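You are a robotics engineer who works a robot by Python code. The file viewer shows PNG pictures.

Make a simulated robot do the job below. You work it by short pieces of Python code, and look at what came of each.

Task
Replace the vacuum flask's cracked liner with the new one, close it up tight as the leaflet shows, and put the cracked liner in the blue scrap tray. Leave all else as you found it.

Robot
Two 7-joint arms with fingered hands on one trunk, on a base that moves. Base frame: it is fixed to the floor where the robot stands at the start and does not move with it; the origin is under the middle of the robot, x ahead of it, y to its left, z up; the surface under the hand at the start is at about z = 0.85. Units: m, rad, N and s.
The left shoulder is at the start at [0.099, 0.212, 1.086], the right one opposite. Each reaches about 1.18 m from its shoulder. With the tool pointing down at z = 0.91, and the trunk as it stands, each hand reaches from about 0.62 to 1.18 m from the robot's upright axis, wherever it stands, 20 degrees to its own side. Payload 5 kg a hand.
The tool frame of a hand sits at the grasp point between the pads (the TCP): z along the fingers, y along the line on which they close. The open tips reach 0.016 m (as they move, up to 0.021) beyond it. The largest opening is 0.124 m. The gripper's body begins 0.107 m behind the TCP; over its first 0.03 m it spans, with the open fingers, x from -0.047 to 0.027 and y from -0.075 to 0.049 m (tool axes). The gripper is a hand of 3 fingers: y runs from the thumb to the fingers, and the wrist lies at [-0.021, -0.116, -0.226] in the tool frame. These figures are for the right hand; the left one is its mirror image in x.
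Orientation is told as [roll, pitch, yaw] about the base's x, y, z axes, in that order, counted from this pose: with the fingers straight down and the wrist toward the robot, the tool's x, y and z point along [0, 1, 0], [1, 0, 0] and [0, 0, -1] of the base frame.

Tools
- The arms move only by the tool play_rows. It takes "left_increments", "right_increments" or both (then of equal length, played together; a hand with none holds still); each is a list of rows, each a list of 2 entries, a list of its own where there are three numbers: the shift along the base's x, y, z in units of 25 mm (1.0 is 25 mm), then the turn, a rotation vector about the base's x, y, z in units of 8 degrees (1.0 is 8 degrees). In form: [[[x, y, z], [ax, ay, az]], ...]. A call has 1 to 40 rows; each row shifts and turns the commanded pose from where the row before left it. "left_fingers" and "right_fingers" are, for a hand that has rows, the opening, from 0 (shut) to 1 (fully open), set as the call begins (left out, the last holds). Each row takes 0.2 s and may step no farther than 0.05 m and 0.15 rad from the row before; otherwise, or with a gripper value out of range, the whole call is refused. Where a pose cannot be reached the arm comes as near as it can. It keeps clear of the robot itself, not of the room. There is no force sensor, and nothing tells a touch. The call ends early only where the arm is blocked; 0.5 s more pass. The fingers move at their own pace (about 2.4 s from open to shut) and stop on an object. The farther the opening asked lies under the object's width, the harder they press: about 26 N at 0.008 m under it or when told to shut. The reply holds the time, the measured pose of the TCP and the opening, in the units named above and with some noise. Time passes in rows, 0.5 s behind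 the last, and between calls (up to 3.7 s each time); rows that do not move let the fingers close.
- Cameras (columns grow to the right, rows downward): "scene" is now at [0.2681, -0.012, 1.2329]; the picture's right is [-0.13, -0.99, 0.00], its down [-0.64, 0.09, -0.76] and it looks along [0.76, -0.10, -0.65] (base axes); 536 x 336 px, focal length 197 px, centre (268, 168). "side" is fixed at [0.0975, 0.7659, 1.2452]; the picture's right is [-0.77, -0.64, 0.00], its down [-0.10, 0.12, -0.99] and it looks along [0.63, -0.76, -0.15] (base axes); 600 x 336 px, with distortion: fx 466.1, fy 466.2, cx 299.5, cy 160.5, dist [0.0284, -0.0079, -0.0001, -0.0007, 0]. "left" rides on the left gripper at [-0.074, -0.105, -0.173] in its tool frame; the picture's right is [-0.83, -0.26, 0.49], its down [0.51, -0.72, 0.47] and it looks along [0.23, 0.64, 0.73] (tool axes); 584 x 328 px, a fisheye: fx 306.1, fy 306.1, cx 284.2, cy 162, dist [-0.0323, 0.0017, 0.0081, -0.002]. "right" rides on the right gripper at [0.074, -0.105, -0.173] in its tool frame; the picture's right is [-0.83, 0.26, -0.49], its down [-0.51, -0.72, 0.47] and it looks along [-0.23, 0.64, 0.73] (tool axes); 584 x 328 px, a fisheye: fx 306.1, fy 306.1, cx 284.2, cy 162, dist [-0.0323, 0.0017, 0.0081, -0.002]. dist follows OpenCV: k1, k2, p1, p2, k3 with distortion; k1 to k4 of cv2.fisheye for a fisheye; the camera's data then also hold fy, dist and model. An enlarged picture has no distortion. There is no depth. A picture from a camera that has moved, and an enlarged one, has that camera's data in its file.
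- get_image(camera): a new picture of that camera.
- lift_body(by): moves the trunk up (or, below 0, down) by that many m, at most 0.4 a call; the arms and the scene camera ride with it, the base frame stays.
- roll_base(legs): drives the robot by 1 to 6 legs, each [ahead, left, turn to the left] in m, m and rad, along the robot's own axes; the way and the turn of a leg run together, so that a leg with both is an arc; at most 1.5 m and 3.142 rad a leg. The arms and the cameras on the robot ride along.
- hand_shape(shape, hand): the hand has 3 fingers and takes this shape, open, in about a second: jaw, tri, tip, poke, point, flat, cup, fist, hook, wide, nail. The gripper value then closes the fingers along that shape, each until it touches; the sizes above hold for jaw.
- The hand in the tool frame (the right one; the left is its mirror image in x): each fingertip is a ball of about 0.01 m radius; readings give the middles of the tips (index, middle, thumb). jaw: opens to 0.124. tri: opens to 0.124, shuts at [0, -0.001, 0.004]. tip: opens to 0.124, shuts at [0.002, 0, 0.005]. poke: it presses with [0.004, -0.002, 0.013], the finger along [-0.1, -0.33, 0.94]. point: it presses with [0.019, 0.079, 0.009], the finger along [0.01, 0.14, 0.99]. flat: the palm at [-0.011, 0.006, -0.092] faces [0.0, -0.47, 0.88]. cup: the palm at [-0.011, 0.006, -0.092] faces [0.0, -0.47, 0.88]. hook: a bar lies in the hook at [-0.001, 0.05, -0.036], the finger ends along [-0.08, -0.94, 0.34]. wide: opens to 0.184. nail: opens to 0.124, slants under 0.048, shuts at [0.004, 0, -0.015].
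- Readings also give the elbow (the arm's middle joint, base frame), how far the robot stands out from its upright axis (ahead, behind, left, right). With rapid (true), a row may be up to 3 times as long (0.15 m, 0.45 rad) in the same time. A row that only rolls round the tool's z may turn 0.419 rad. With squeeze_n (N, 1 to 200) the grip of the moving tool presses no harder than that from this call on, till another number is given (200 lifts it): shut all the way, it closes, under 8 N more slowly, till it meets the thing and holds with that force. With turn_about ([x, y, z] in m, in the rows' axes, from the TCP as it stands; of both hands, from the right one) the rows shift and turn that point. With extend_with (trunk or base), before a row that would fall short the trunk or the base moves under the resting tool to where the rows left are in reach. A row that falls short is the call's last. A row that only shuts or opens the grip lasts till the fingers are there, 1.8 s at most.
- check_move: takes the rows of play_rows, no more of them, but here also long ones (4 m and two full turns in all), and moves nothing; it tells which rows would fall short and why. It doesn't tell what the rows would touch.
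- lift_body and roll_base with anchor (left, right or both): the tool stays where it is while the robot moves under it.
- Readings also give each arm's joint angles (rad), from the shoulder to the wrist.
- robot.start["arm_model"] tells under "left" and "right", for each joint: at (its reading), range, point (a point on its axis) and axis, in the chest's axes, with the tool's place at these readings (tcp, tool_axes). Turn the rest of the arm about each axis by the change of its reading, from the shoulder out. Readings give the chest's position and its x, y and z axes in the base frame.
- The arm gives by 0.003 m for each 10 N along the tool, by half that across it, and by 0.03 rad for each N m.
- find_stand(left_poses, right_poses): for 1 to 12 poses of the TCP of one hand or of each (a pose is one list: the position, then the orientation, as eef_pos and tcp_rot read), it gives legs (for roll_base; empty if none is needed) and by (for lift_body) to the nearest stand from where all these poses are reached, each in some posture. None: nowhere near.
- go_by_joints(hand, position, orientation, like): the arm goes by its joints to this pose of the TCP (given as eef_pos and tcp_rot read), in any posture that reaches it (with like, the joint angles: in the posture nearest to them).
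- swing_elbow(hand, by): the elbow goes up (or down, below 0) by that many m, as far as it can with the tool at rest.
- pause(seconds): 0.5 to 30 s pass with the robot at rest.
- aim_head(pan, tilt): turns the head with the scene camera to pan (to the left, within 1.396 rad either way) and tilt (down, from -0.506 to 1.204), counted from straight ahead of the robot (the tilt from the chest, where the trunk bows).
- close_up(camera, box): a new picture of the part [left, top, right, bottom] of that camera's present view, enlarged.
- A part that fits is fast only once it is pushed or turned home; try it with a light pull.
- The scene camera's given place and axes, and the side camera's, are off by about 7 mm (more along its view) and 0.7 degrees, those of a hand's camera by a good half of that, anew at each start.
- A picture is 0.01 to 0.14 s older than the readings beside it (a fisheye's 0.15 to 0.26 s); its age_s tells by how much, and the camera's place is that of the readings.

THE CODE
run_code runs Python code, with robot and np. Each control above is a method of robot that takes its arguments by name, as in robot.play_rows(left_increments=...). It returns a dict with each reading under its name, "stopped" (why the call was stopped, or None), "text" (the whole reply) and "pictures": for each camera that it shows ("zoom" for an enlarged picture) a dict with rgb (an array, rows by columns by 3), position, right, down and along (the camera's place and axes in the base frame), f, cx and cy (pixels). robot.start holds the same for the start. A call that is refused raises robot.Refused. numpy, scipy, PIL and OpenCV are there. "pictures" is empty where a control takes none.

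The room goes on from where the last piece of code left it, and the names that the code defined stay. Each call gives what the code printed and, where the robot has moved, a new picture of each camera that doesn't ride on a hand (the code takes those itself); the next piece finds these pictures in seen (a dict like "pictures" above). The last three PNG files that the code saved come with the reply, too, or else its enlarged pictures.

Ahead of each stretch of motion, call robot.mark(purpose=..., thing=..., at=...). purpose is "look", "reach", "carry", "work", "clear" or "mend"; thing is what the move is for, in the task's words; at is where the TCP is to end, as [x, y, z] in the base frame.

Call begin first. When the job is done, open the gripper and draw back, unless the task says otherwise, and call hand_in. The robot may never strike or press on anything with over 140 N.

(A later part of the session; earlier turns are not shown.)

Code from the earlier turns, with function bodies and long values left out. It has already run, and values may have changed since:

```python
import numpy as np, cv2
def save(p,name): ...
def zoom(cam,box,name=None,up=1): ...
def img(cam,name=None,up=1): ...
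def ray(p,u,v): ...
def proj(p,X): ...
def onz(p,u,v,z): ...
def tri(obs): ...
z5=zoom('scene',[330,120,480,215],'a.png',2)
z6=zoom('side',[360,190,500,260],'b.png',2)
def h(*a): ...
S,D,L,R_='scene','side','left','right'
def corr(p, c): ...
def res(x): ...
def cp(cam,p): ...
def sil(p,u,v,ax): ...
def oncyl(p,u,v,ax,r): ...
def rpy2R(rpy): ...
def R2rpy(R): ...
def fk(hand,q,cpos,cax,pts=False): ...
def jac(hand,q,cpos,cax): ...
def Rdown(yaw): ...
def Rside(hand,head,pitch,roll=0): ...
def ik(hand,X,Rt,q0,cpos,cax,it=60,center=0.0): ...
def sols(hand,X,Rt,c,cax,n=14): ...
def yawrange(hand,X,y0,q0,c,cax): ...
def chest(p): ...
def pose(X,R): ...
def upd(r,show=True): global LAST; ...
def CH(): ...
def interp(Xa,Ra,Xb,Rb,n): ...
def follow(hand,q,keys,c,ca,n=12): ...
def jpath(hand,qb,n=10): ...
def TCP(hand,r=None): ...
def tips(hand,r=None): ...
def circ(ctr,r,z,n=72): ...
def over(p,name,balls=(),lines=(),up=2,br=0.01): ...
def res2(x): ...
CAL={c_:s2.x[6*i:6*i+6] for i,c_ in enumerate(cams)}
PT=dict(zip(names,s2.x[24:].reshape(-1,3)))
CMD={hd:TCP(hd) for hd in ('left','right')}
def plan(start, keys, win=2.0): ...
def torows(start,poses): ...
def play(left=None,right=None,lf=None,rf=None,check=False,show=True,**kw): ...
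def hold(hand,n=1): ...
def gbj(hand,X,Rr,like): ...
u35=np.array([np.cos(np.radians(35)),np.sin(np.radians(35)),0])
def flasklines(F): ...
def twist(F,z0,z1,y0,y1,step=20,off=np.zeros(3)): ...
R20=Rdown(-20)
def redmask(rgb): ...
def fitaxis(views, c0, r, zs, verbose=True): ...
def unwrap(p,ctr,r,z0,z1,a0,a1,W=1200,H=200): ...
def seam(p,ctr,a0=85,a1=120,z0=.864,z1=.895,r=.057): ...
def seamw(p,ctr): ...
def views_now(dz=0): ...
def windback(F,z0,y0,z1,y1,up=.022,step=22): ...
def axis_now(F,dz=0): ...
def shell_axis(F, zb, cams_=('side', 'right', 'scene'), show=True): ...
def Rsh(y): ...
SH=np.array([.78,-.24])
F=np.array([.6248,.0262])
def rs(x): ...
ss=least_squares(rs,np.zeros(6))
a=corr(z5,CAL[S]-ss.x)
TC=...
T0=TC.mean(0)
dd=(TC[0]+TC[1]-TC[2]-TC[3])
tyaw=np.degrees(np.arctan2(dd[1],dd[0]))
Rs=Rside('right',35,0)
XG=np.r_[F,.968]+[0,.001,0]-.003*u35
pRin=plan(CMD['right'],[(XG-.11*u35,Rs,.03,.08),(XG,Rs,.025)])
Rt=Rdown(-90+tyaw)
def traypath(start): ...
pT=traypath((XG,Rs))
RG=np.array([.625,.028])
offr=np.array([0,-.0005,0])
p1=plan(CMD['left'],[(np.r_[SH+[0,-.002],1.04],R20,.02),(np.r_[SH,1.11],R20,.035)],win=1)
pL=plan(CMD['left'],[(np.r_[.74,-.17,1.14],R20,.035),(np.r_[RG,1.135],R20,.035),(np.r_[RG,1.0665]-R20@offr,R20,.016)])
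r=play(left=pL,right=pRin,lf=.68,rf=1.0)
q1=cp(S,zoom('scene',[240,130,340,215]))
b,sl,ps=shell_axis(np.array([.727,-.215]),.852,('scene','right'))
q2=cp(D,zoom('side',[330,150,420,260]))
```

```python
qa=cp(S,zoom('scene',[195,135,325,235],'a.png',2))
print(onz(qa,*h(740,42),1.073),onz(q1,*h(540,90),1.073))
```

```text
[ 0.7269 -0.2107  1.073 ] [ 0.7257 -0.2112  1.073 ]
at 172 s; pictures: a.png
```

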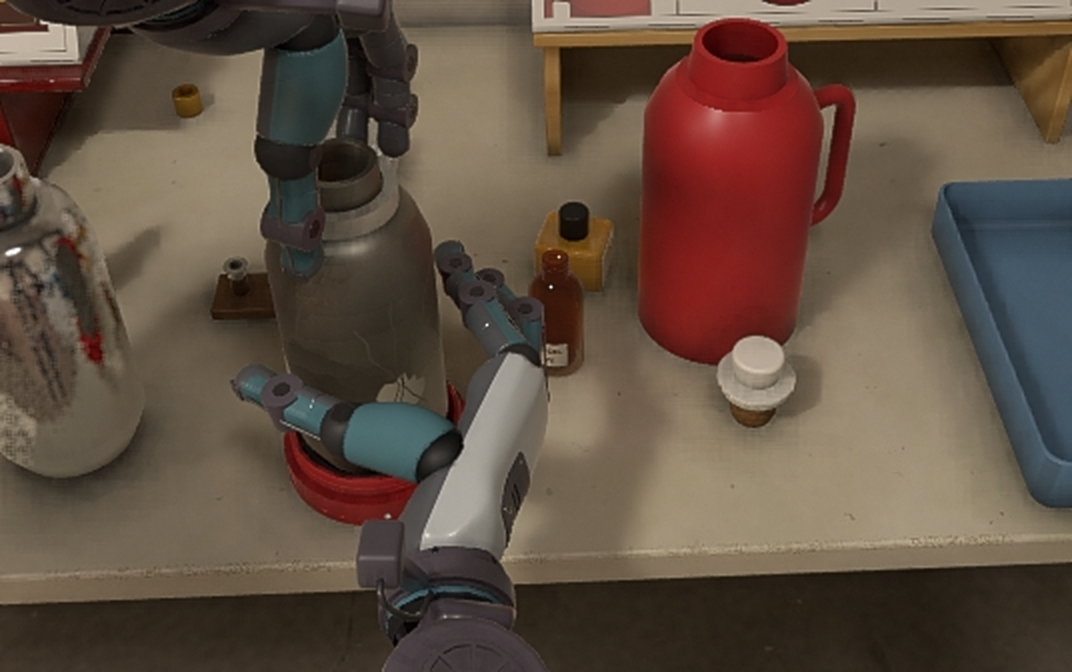

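```python
SH=np.array([.7265,-.2115])
robot.mark(purpose='work',thing='ring',at=[RG[0],RG[1],1.11])
r=play(left=hold('left',1),right=hold('right',1),lf=0.0,rf=0.0,squeeze_n=12)
print(r['left_fingertips'],r['right_fingertips'])
XR0=CMD['left'][0].copy()
over(cp(D,zoom('side',[285,150,385,206])),'a.png')
r=play(left=plan(CMD['left'],[(XR0+[0,0,.035],R20,.01),(XR0+[0,0,.06],R20,.02)],win=1.5))
print(r['left_fingertips'])
over(cp(D,zoom('side',[285,135,385,191])),'b.png')
```

```text
t 174.2 stopped None
  left [0.6242 0.0285 1.0669] [ -0.1   0.  -19.8] open 0.0521 q [ 2.14  0.65 -2.    1.86  1.11 -0.88  1.1 ]
  right [0.6234 0.024  0.9677] [ 90.1   0.  -54.9] open 0.0941 q [ 0.51  0.21 -0.71  1.8  -1.04 -0.82  2.81]
   left off mm [-1.3  0.7  0.4] deg [-0.1  0.   0.2]
   right off mm [ 1.1 -1.5 -0.3] deg [ 0.1 -0.1  0.1]
[[-0.0126, 0.0345, 0.0053], [0.0127, 0.0338, 0.0051], [-0.001, -0.039, 0.0029]] [[0.0082, 0.0556, 0.0086], [-0.0158, 0.053, 0.0034], [0.0, -0.0514, 0.0042]]
t 176.0 stopped None
  left [0.6265 0.0283 1.1282] [  0.    0.1 -19.7] open 0.0515 q [ 2.2   0.65 -1.96  1.85  1.22 -0.92  1.03]
  right [0.6237 0.0239 0.9676] [ 90.1  -0.1 -54.9] open 0.0932 q [ 0.5   0.21 -0.71  1.79 -1.04 -0.82  2.82]
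   left off mm [1.  0.5 1.7] deg [0.  0.1 0.3]
[[-0.0134, 0.0346, 0.0042], [0.0127, 0.0325, 0.0048], [-0.001, -0.039, 0.0029]]
at 176 s; pictures: scene, side, a.png, b.png
```

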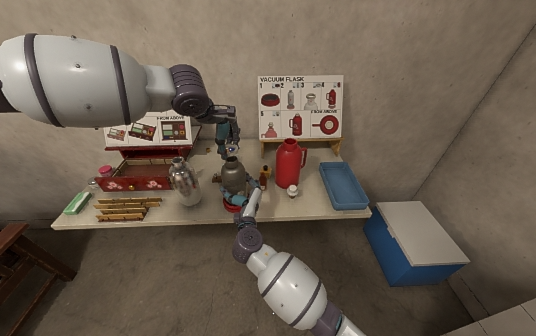

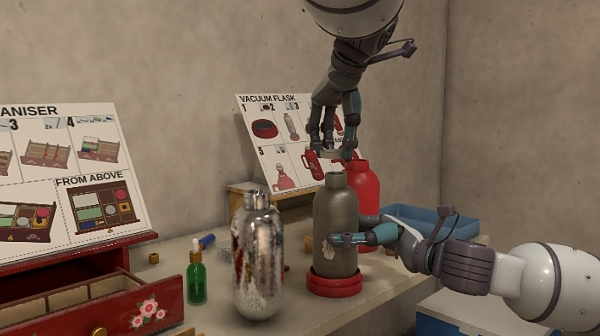

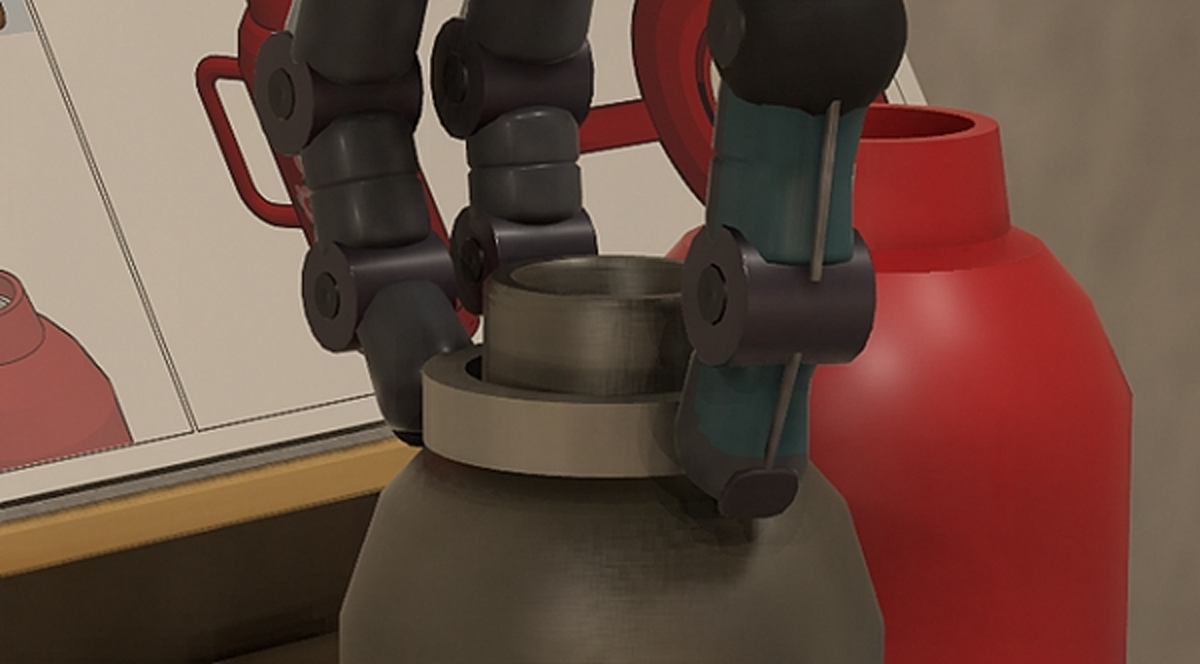

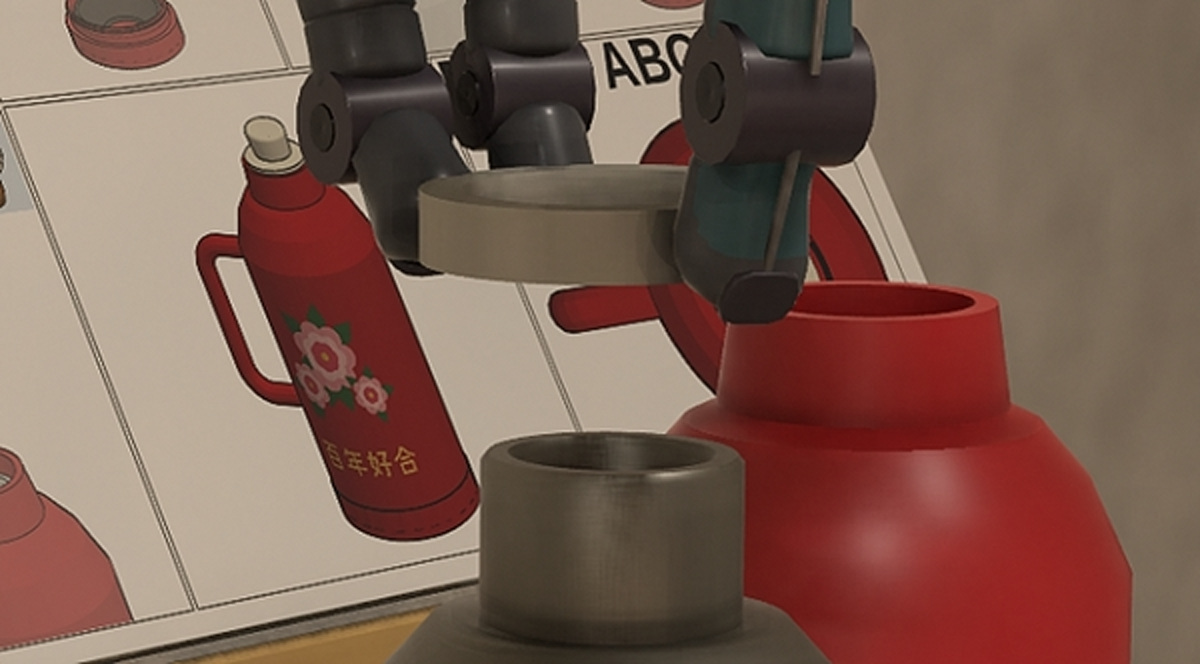

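```python
robot.mark(purpose='carry',thing='cracked liner',at=[T0[0],T0[1],.903])
XLw=np.r_[RG,1.26]
pL=plan(CMD['left'],[(XLw,R20,.04)],win=1.5)
pR=hold('right',1)+plan(CMD['right'],[(XG+[0,0,.05],Rs,.014)],win=1.5)
r=play(left=pL,right=pR,squeeze_n=14)
print(r['right_fingertips'])
zl=cp(D,zoom('side',[260,140,420,305]));over(zl,'a.png')
over(cp(S,zoom('scene',[195,135,295,235])),'b.png')
```

```text
t 177.7 stopped None
  left [0.6251 0.0286 1.2604] [  0.    0.1 -19.7] open 0.0499 q [ 2.36  0.65 -1.88  1.8   1.46 -1.03  0.88]
  right [0.624  0.0251 1.017 ] [ 90.1   0.1 -55. ] open 0.0932 q [ 0.54  0.21 -0.7   1.88 -0.93 -0.87  2.68]
   left off mm [0.1 0.6 0.4] deg [0.  0.1 0.3]
   right off mm [ 1.7 -0.4 -1. ] deg [ 0.1 -0.1 -0. ]
[[0.0078, 0.0561, 0.0086], [-0.015, 0.0518, 0.0045], [0.0003, -0.0528, 0.0038]]
at 178 s; pictures: scene, side, a.png, b.png
```

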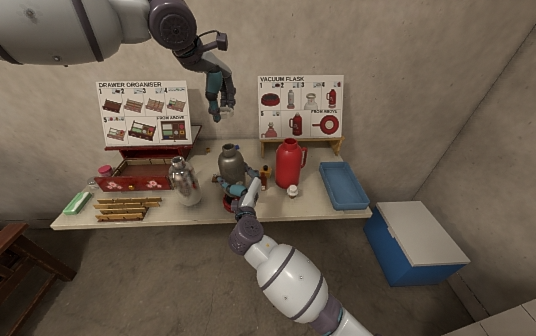

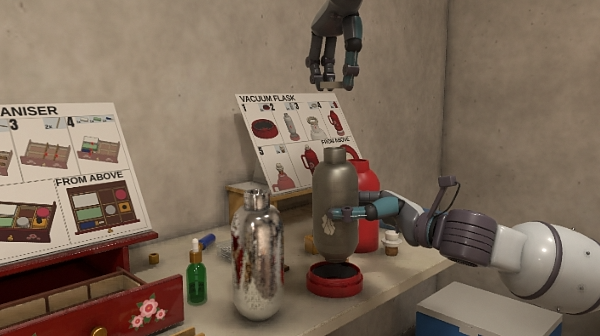

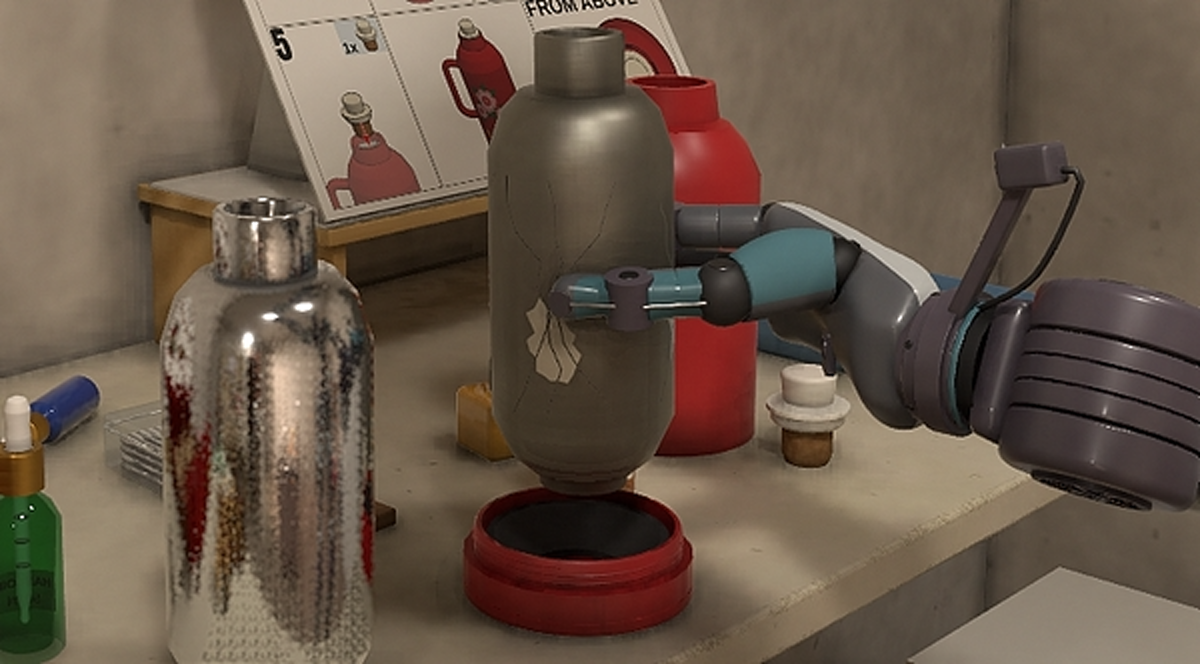

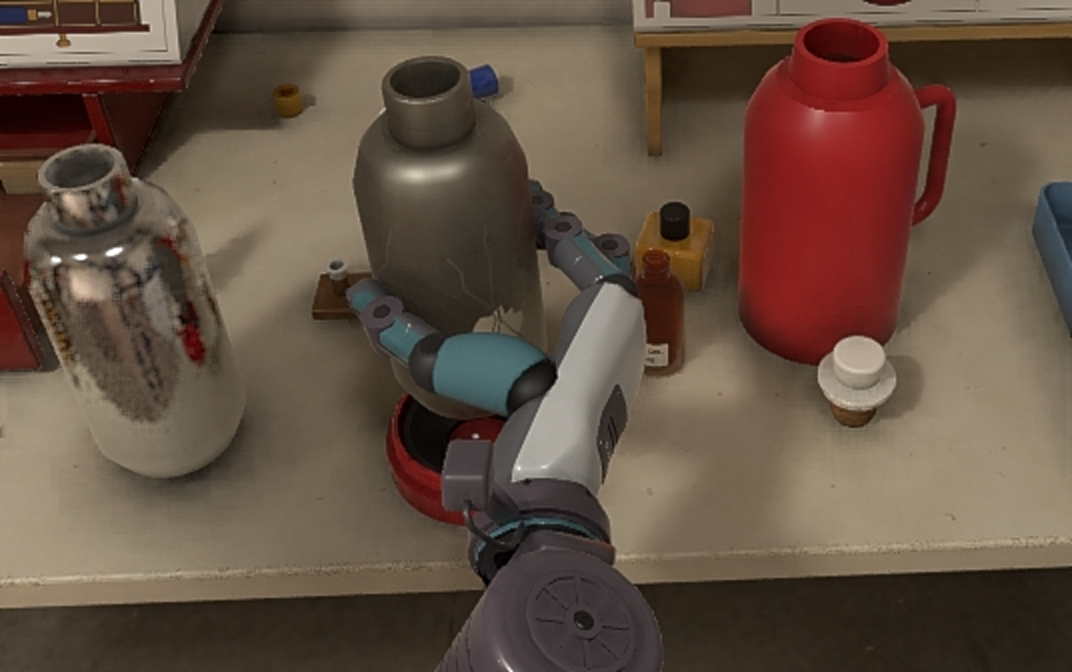

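```python
pT=plan(CMD['right'],[(np.array([.585,-.06,1.07]),Rside('right',25,8),.03),(np.array([.565,-.27,1.08]),Rside('right',5,50),.035,.11),(np.r_[T0[:2]+[-.01,0],1.02],Rside('right',tyaw,85),.035,.11),(np.r_[T0[:2],.96],Rt,.022)])
r=play(right=pT)
print(r['right_fingertips'])
qs=cp(S,zoom('scene',[295,135,405,220]));over(qs,'a.png',lines=[np.r_[TC,TC[:1]]])
qd=cp(D,zoom('side',[360,165,500,255]));over(qd,'b.png')
qr=cp(R_,img('right'));over(qr,'c.png',lines=[np.linspace(TC[i],TC[(i+1)%4],20) for i in range(4)])
```

```text
t 182.6 stopped None
  left [0.625  0.0283 1.2605] [  0.    0.1 -19.7] open 0.0498 q [ 2.36  0.65 -1.88  1.8   1.46 -1.03  0.88]
  right [ 0.6551 -0.4476  0.9603] [  0.1  -0.1 -95.7] open 0.0931 q [ 0.99  0.09  0.11  1.43 -0.72 -1.98  1.19]
   right off mm [0.4 0.1 0.3] deg [-0.1 -0.1 -0. ]
[[0.0078, 0.0561, 0.0086], [-0.016, 0.0524, 0.0048], [0.0003, -0.0528, 0.0038]]
at 183 s; pictures: scene, side, a.png, b.png, c.png
```

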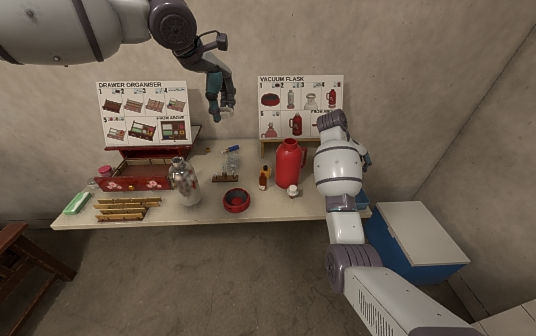

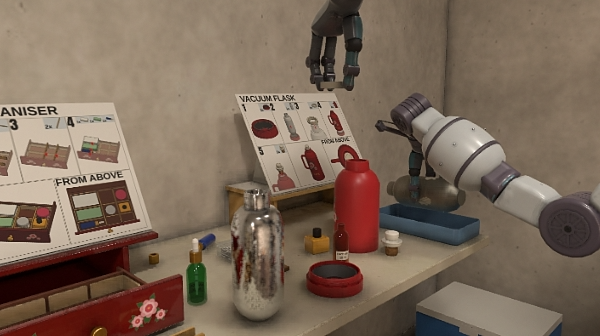

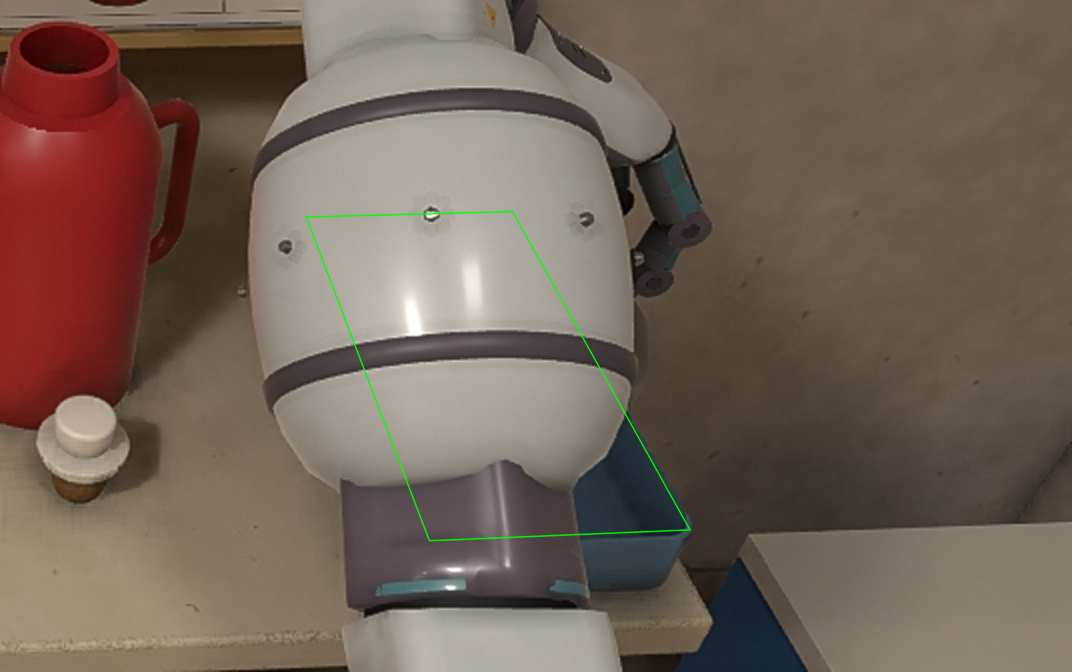

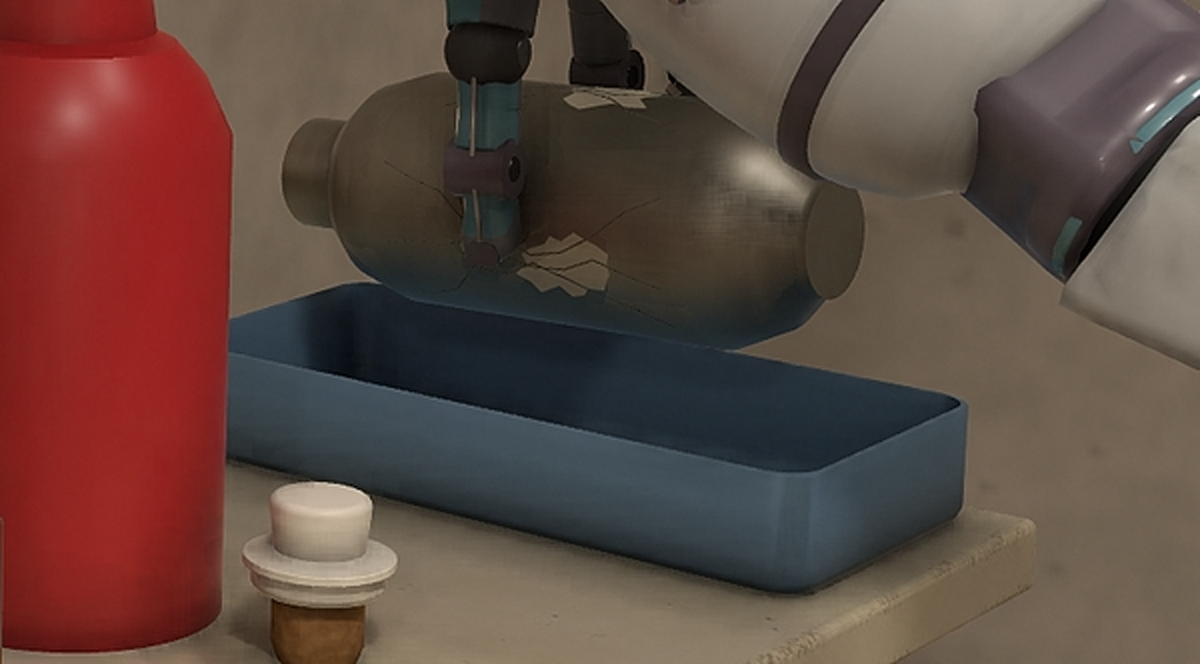

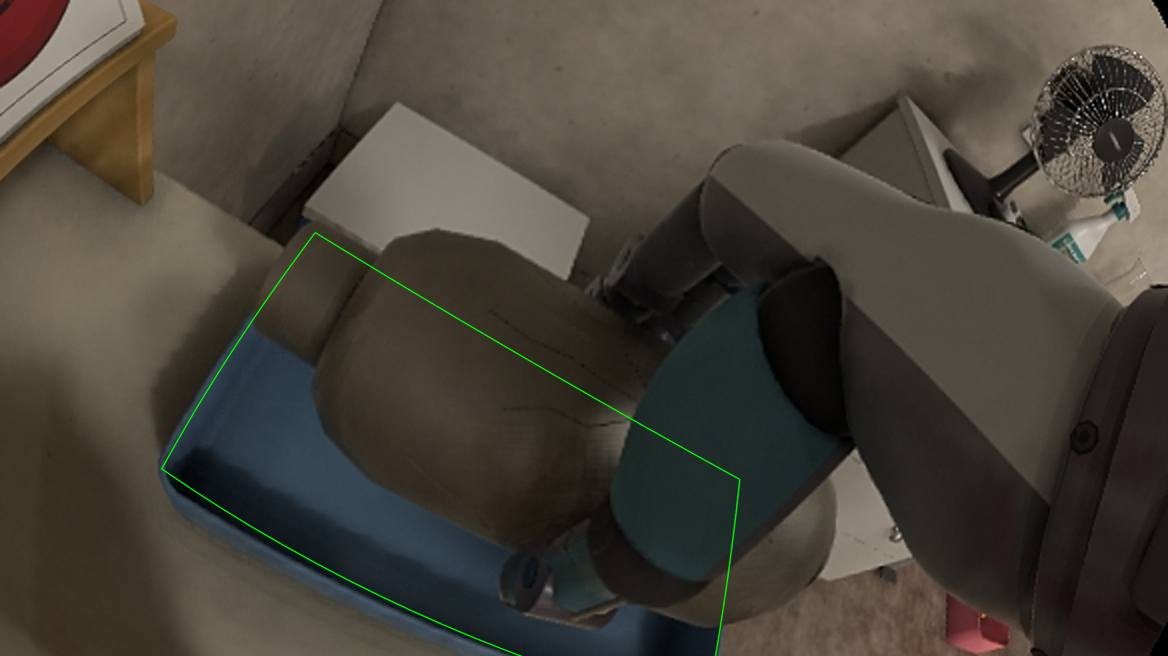

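```python
def onplane(p,u,v,P0,n):
    o,d=ray(p,u,v); return o+d*((np.array(P0)-o)@n)/(d@n)
ut=np.array([np.cos(np.radians(tyaw)),np.sin(np.radians(tyaw)),0]); nt=np.array([-ut[1],ut[0],0])
e1=onplane(qd,*h(835,238),T0,nt);e2=onplane(qd,*h(304,170),T0,nt);print(e1,e2,(e1-T0)@ut,(e2-T0)@ut)
zc=(e1[2]+e2[2])/2; dz=.8995-zc; print(zc,dz)
XT=np.r_[T0[:2],.96+dz]
r=play(right=plan(CMD['right'],[(XT+[0,0,.015],Rt,.015),(XT,Rt,.006)],win=1.5))
qd=cp(D,zoom('side',[360,165,500,255]));over(qd,'b.png')
qr=cp(R_,img('right'));over(qr,'c.png',lines=[np.linspace(TC[i],TC[(i+1)%4],20) for i in range(4)])
```

```text
[ 0.546  -0.4368  0.9645] [ 0.7728 -0.4595  0.9544] -0.10923433600613246 0.11869009432398378
0.9594408477246501 -0.05994084772465014
t 184.3 stopped None
  left [0.6244 0.0304 1.2605] [  0.    0.1 -19.7] open 0.0498 q [ 2.36  0.65 -1.88  1.8   1.46 -1.03  0.88]
  right [ 0.6552 -0.4476  0.9071] [  0.7  -1.5 -95.7] open 0.0931 q [ 0.93  0.08  0.12  1.38 -0.72 -1.88  1.25]
   right off mm [0.5 0.1 7. ] deg [-1.6 -0.6  0. ]
at 184 s; pictures: scene, side, b.png, c.png
```

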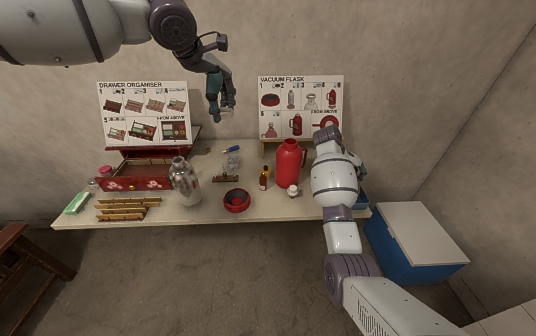

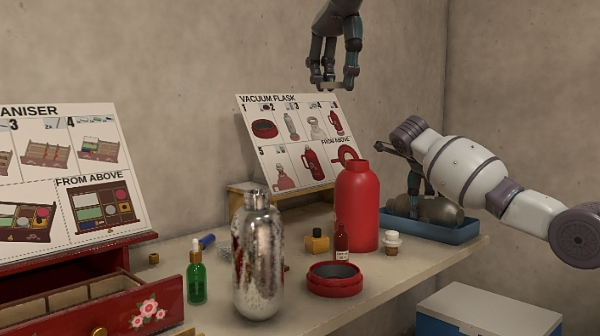

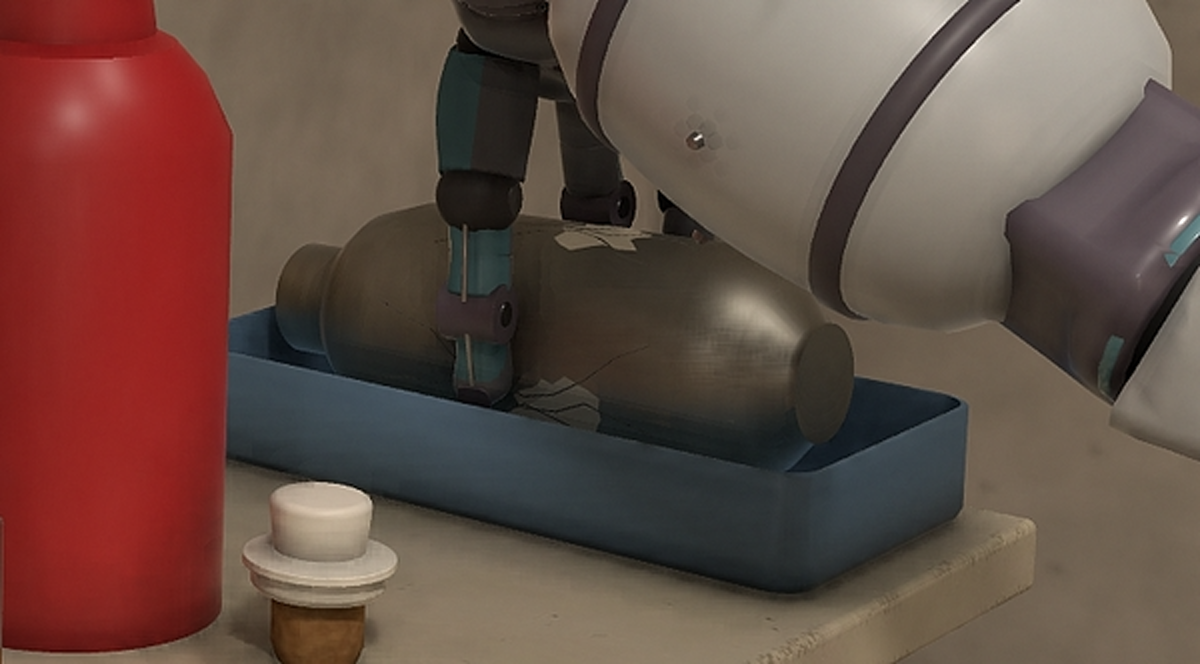

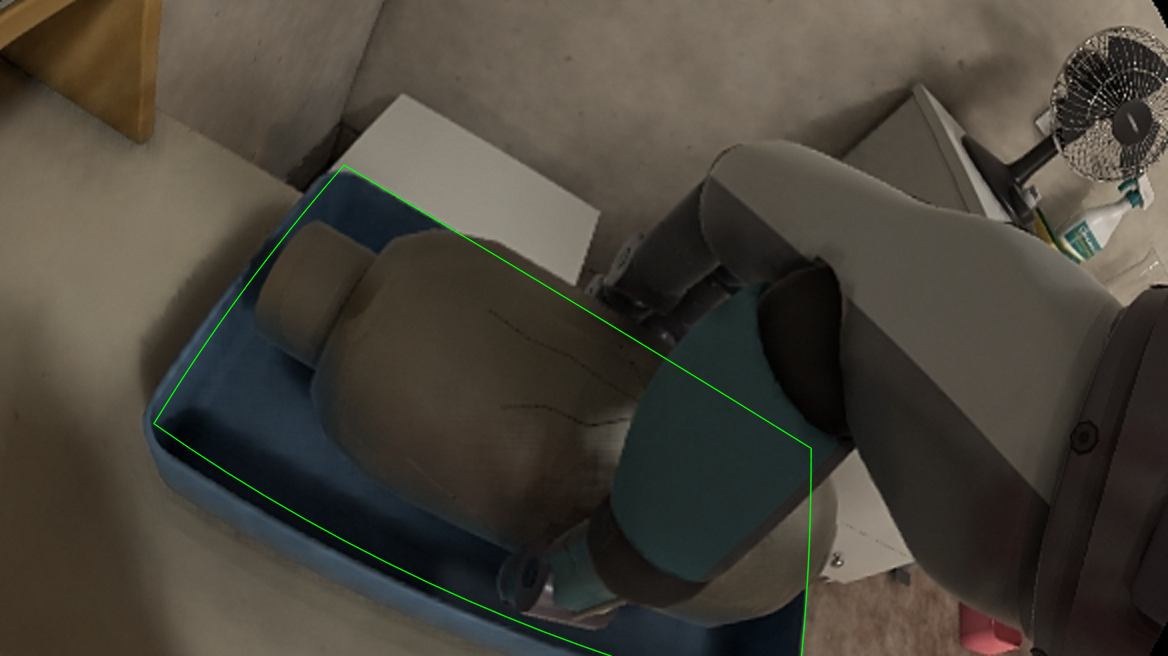

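```python
robot.mark(purpose='mend',thing='cracked liner',at=[T0[0],T0[1]+.0035,.903])
X1=np.r_[T0[:2],.9075];X2=X1+.0035*nt
r=play(right=[(X1,Rt),(X2,Rt),(X2-[0,0,.002],Rt),(X2-[0,0,.0045],Rt)])
qd=cp(D,zoom('side',[360,165,500,255]));over(qd,'b.png')
qr=cp(R_,img('right'));over(qr,'c.png',lines=[np.linspace(TC[i],TC[(i+1)%4],20) for i in range(4)])
```

```text
t 185.5 stopped None
  left [0.625  0.03   1.2602] [  0.    0.1 -19.7] open 0.0498 q [ 2.36  0.65 -1.88  1.8   1.46 -1.03  0.88]
  right [ 0.6559 -0.4455  0.9025] [  0.1   0.  -95.9] open 0.0931 q [ 0.94  0.07  0.13  1.38 -0.71 -1.89  1.25]
   right off mm [ 0.9 -1.3 -0.5] deg [-0.  -0.1 -0.1]
at 185 s; pictures: scene, side, b.png, c.png
```

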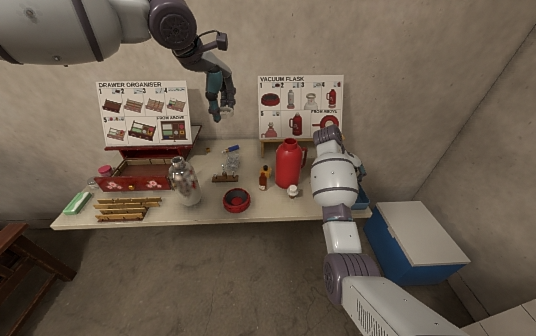

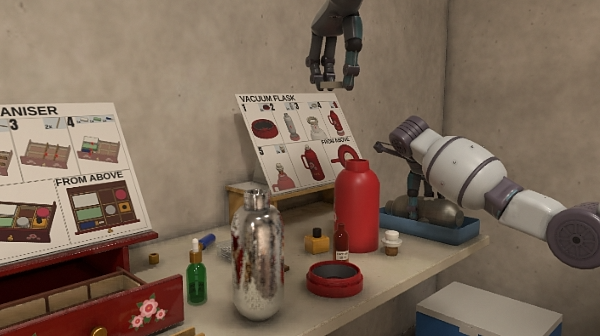

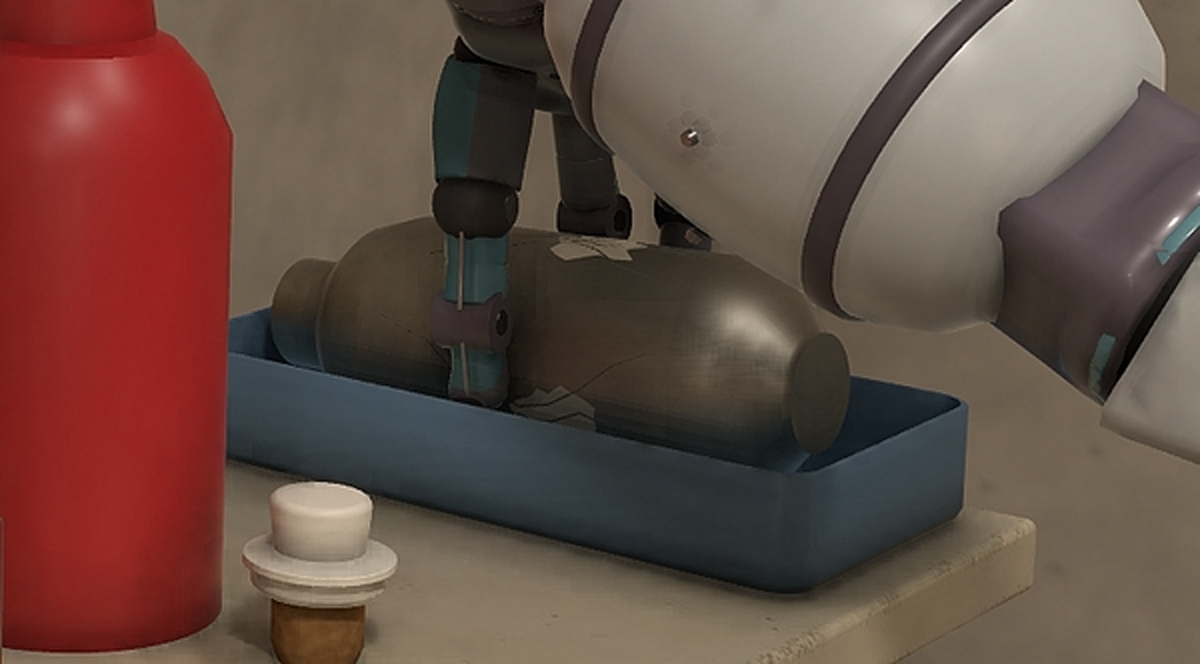

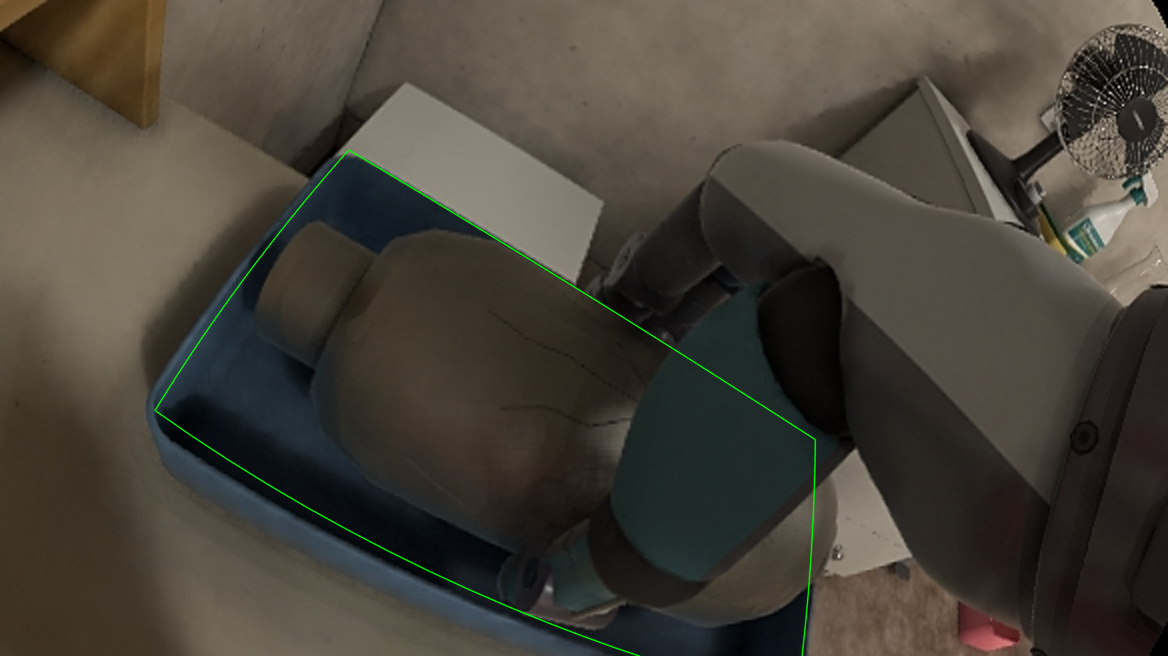

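```python
robot.mark(purpose='clear',thing='cracked liner',at=[T0[0],T0[1],.99])
X3=CMD['right'][0]+.001*nt-[0,0,.0015]
r=play(right=[(X3,Rt)],show=False)
r=play(right=hold('right',1),rf=.81)
print(r['right_fingertips'])
r=play(right=plan(CMD['right'],[(X3+[0,0,.025],Rt,.007),(X3+[0,0,.075],Rt,.025)],win=1.5))
qd=cp(D,zoom('side',[360,165,500,255]));over(qd,'b.png')
qr=cp(R_,img('right'));over(qr,'c.png',lines=[np.linspace(TC[i],TC[(i+1)%4],20) for i in range(4)])
```

```text
t 187.3 stopped None
  left [0.625  0.0282 1.2608] [  0.    0.1 -19.7] open 0.0498 q [ 2.36  0.65 -1.88  1.8   1.46 -1.03  0.88]
  right [ 0.6551 -0.4445  0.9017] [  0.1   0.  -95.9] open 0.0991 q [ 0.94  0.07  0.13  1.38 -0.71 -1.89  1.25]
   right off mm [-0.  -1.3  0.2] deg [-0.  -0.1 -0.1]
[[0.0082, 0.0557, 0.0081], [-0.0165, 0.0556, 0.0047], [0.0002, -0.0565, 0.0041]]
t 189.3 stopped None
  left [0.625  0.0284 1.2607] [  0.    0.1 -19.7] open 0.0498 q [ 2.36  0.65 -1.88  1.8   1.46 -1.03  0.88]
  right [ 0.6558 -0.4441  0.9752] [  0.1   0.  -95.9] open 0.1036 q [ 1.    0.08  0.12  1.44 -0.74 -1.99  1.17]
   right off mm [ 0.7 -0.9 -1.3] deg [-0.  -0.1 -0.1]
at 189 s; pictures: scene, side, b.png, c.png
```

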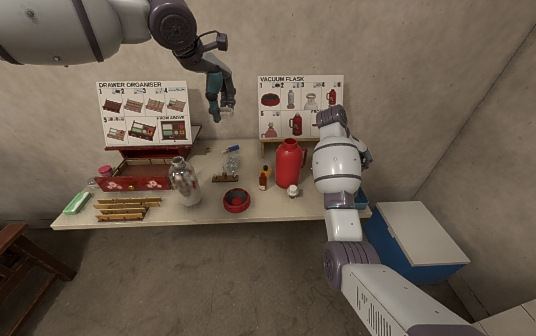

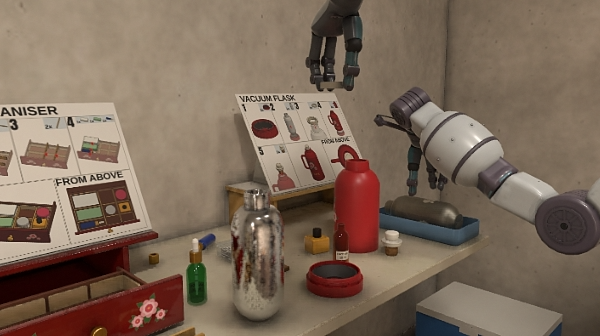

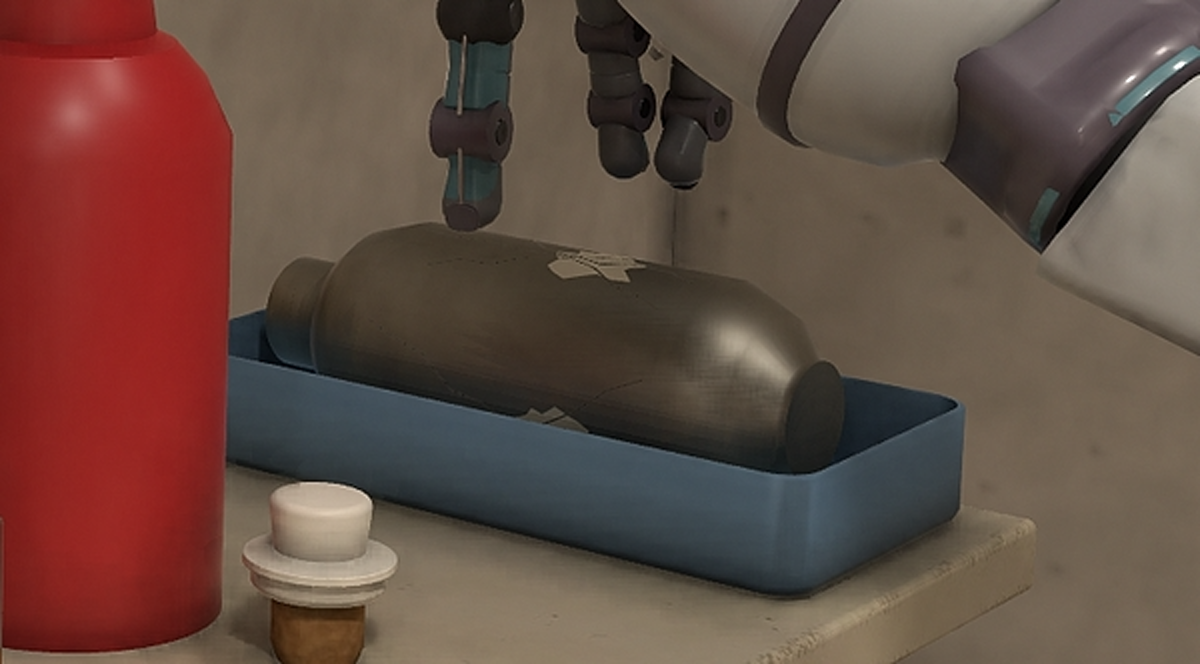

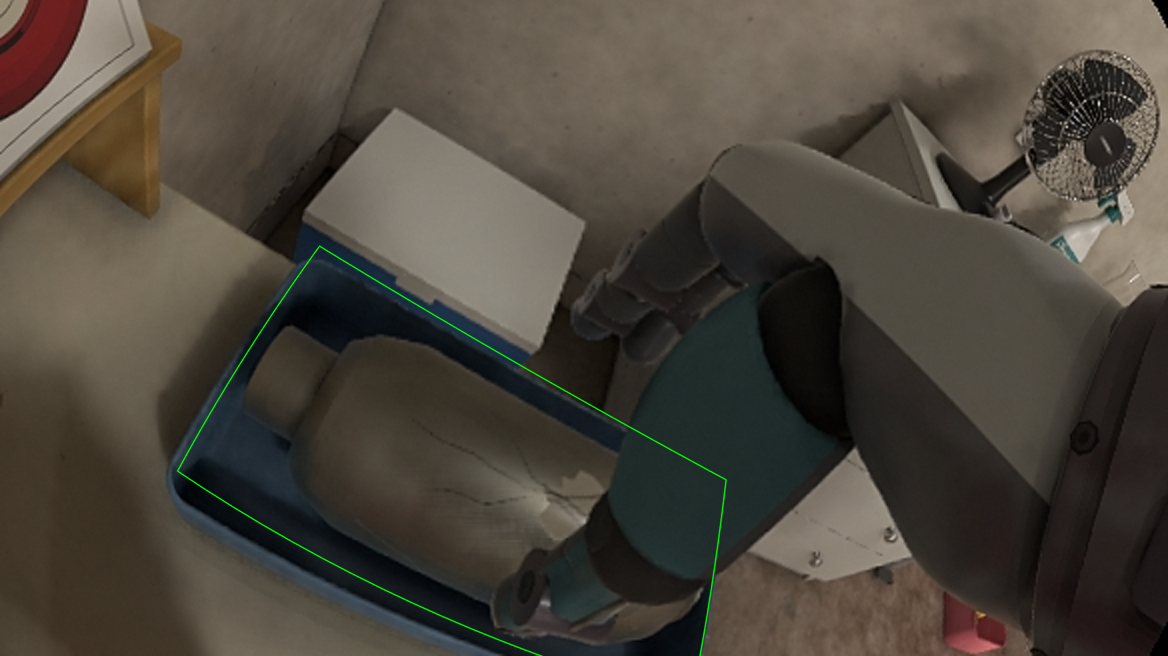

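```python
qs=cp(S,zoom('scene',[160,145,270,220]));qd=cp(D,zoom('side',[220,180,380,325]))
N=PT['liner'][:2].copy()
over(qs,'a.png',lines=[circ(N,.022,1.076),circ(F,.058,.872),circ(F,.052,.888)])
over(qd,'b.png',lines=[circ(N,.022,1.076),circ(N,.0455,.9),circ(F,.058,.872),circ(F,.052,.888)])
Rn=Rside('right',28,0);un=Rn[:,2]
XN=np.r_[N,.961]-.003*un
pN=plan(CMD['right'],[(np.r_[T0[:2]+[-.02,.01],1.02],Rside('right',tyaw,80),.04,.13),(np.array([.55,-.27,1.06]),Rside('right',5,45),.045,.14),(np.array([.52,.02,1.01]),Rside('right',22,8),.045,.14),(XN-.125*un,Rn,.04),(XN,Rn,.022)])
r=play(right=pN+[(XN+[0,0,.06],Rn),(np.r_[F,1.02],Rn),(np.r_[F,.968],Rn)],check=True)
```

```text
27 rows: every row is in reach
right fingertips at the last pose, as now bent (base frame): [[0.659, -0.024, 0.976], [0.658, -0.024, 0.952], [0.6, 0.082, 0.968]]
at 189 s; pictures: scene, side, a.png, b.png
```

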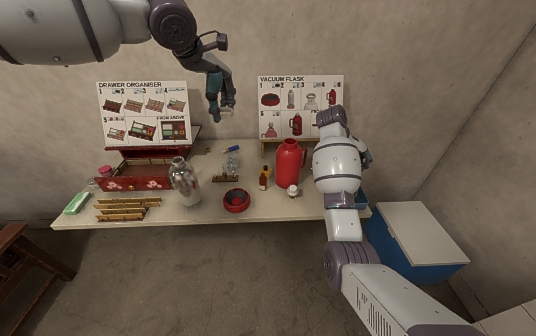

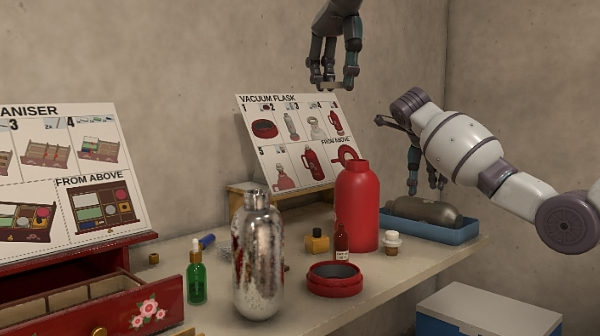

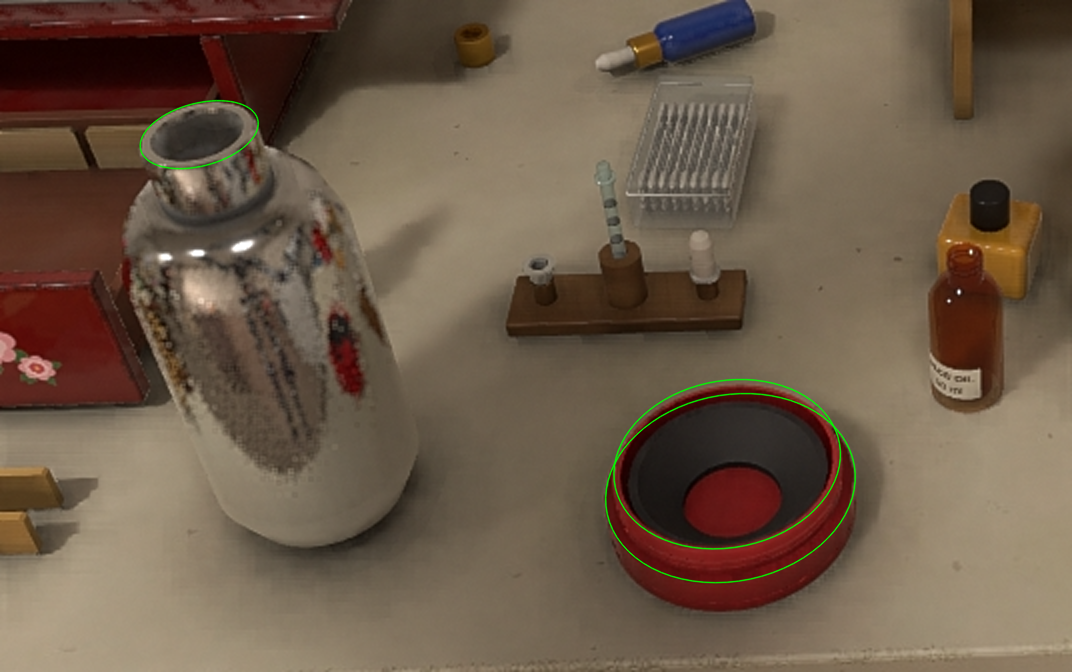

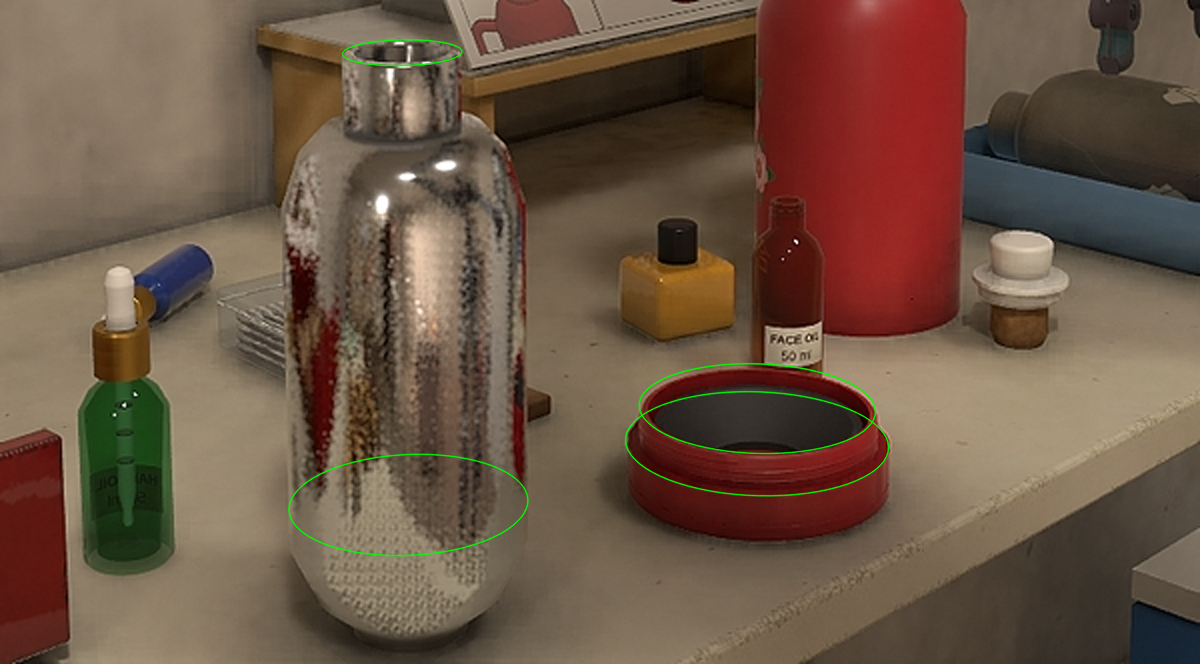

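```python
robot.mark(purpose='reach',thing='new liner',at=XN.tolist())
r=play(right=pN,rf=1.0)
print(r['right_fingertips'],np.linalg.norm(tips('right')[:,:2]-N,axis=1))
over(cp(S,zoom('scene',[150,145,260,230])),'a.png',tips('right'))
over(cp(R_,img('right')),'b.png',lines=[circ(N,.0455,.961),circ(N,.022,1.076)])
```

```text
t 194.7 stopped None
  left [0.625  0.0282 1.2607] [  0.    0.1 -19.7] open 0.0505 q [ 2.36  0.65 -1.88  1.8   1.46 -1.03  0.88]
  right [0.6504 0.2122 0.9592] [ 90.2   0.  -62. ] open 0.1181 q [ 0.79 -0.06 -1.04  1.39 -1.14 -1.2   3.02]
   right off mm [ 0.5 -1.1 -1.8] deg [ 0.1 -0.2  0. ]
[[0.0078, 0.0699, 0.0035], [-0.016, 0.0709, 0.0057], [-0.0002, -0.0726, 0.0026]] [0.0711 0.0721 0.0714]
at 195 s; pictures: scene, side, a.png, b.png
```

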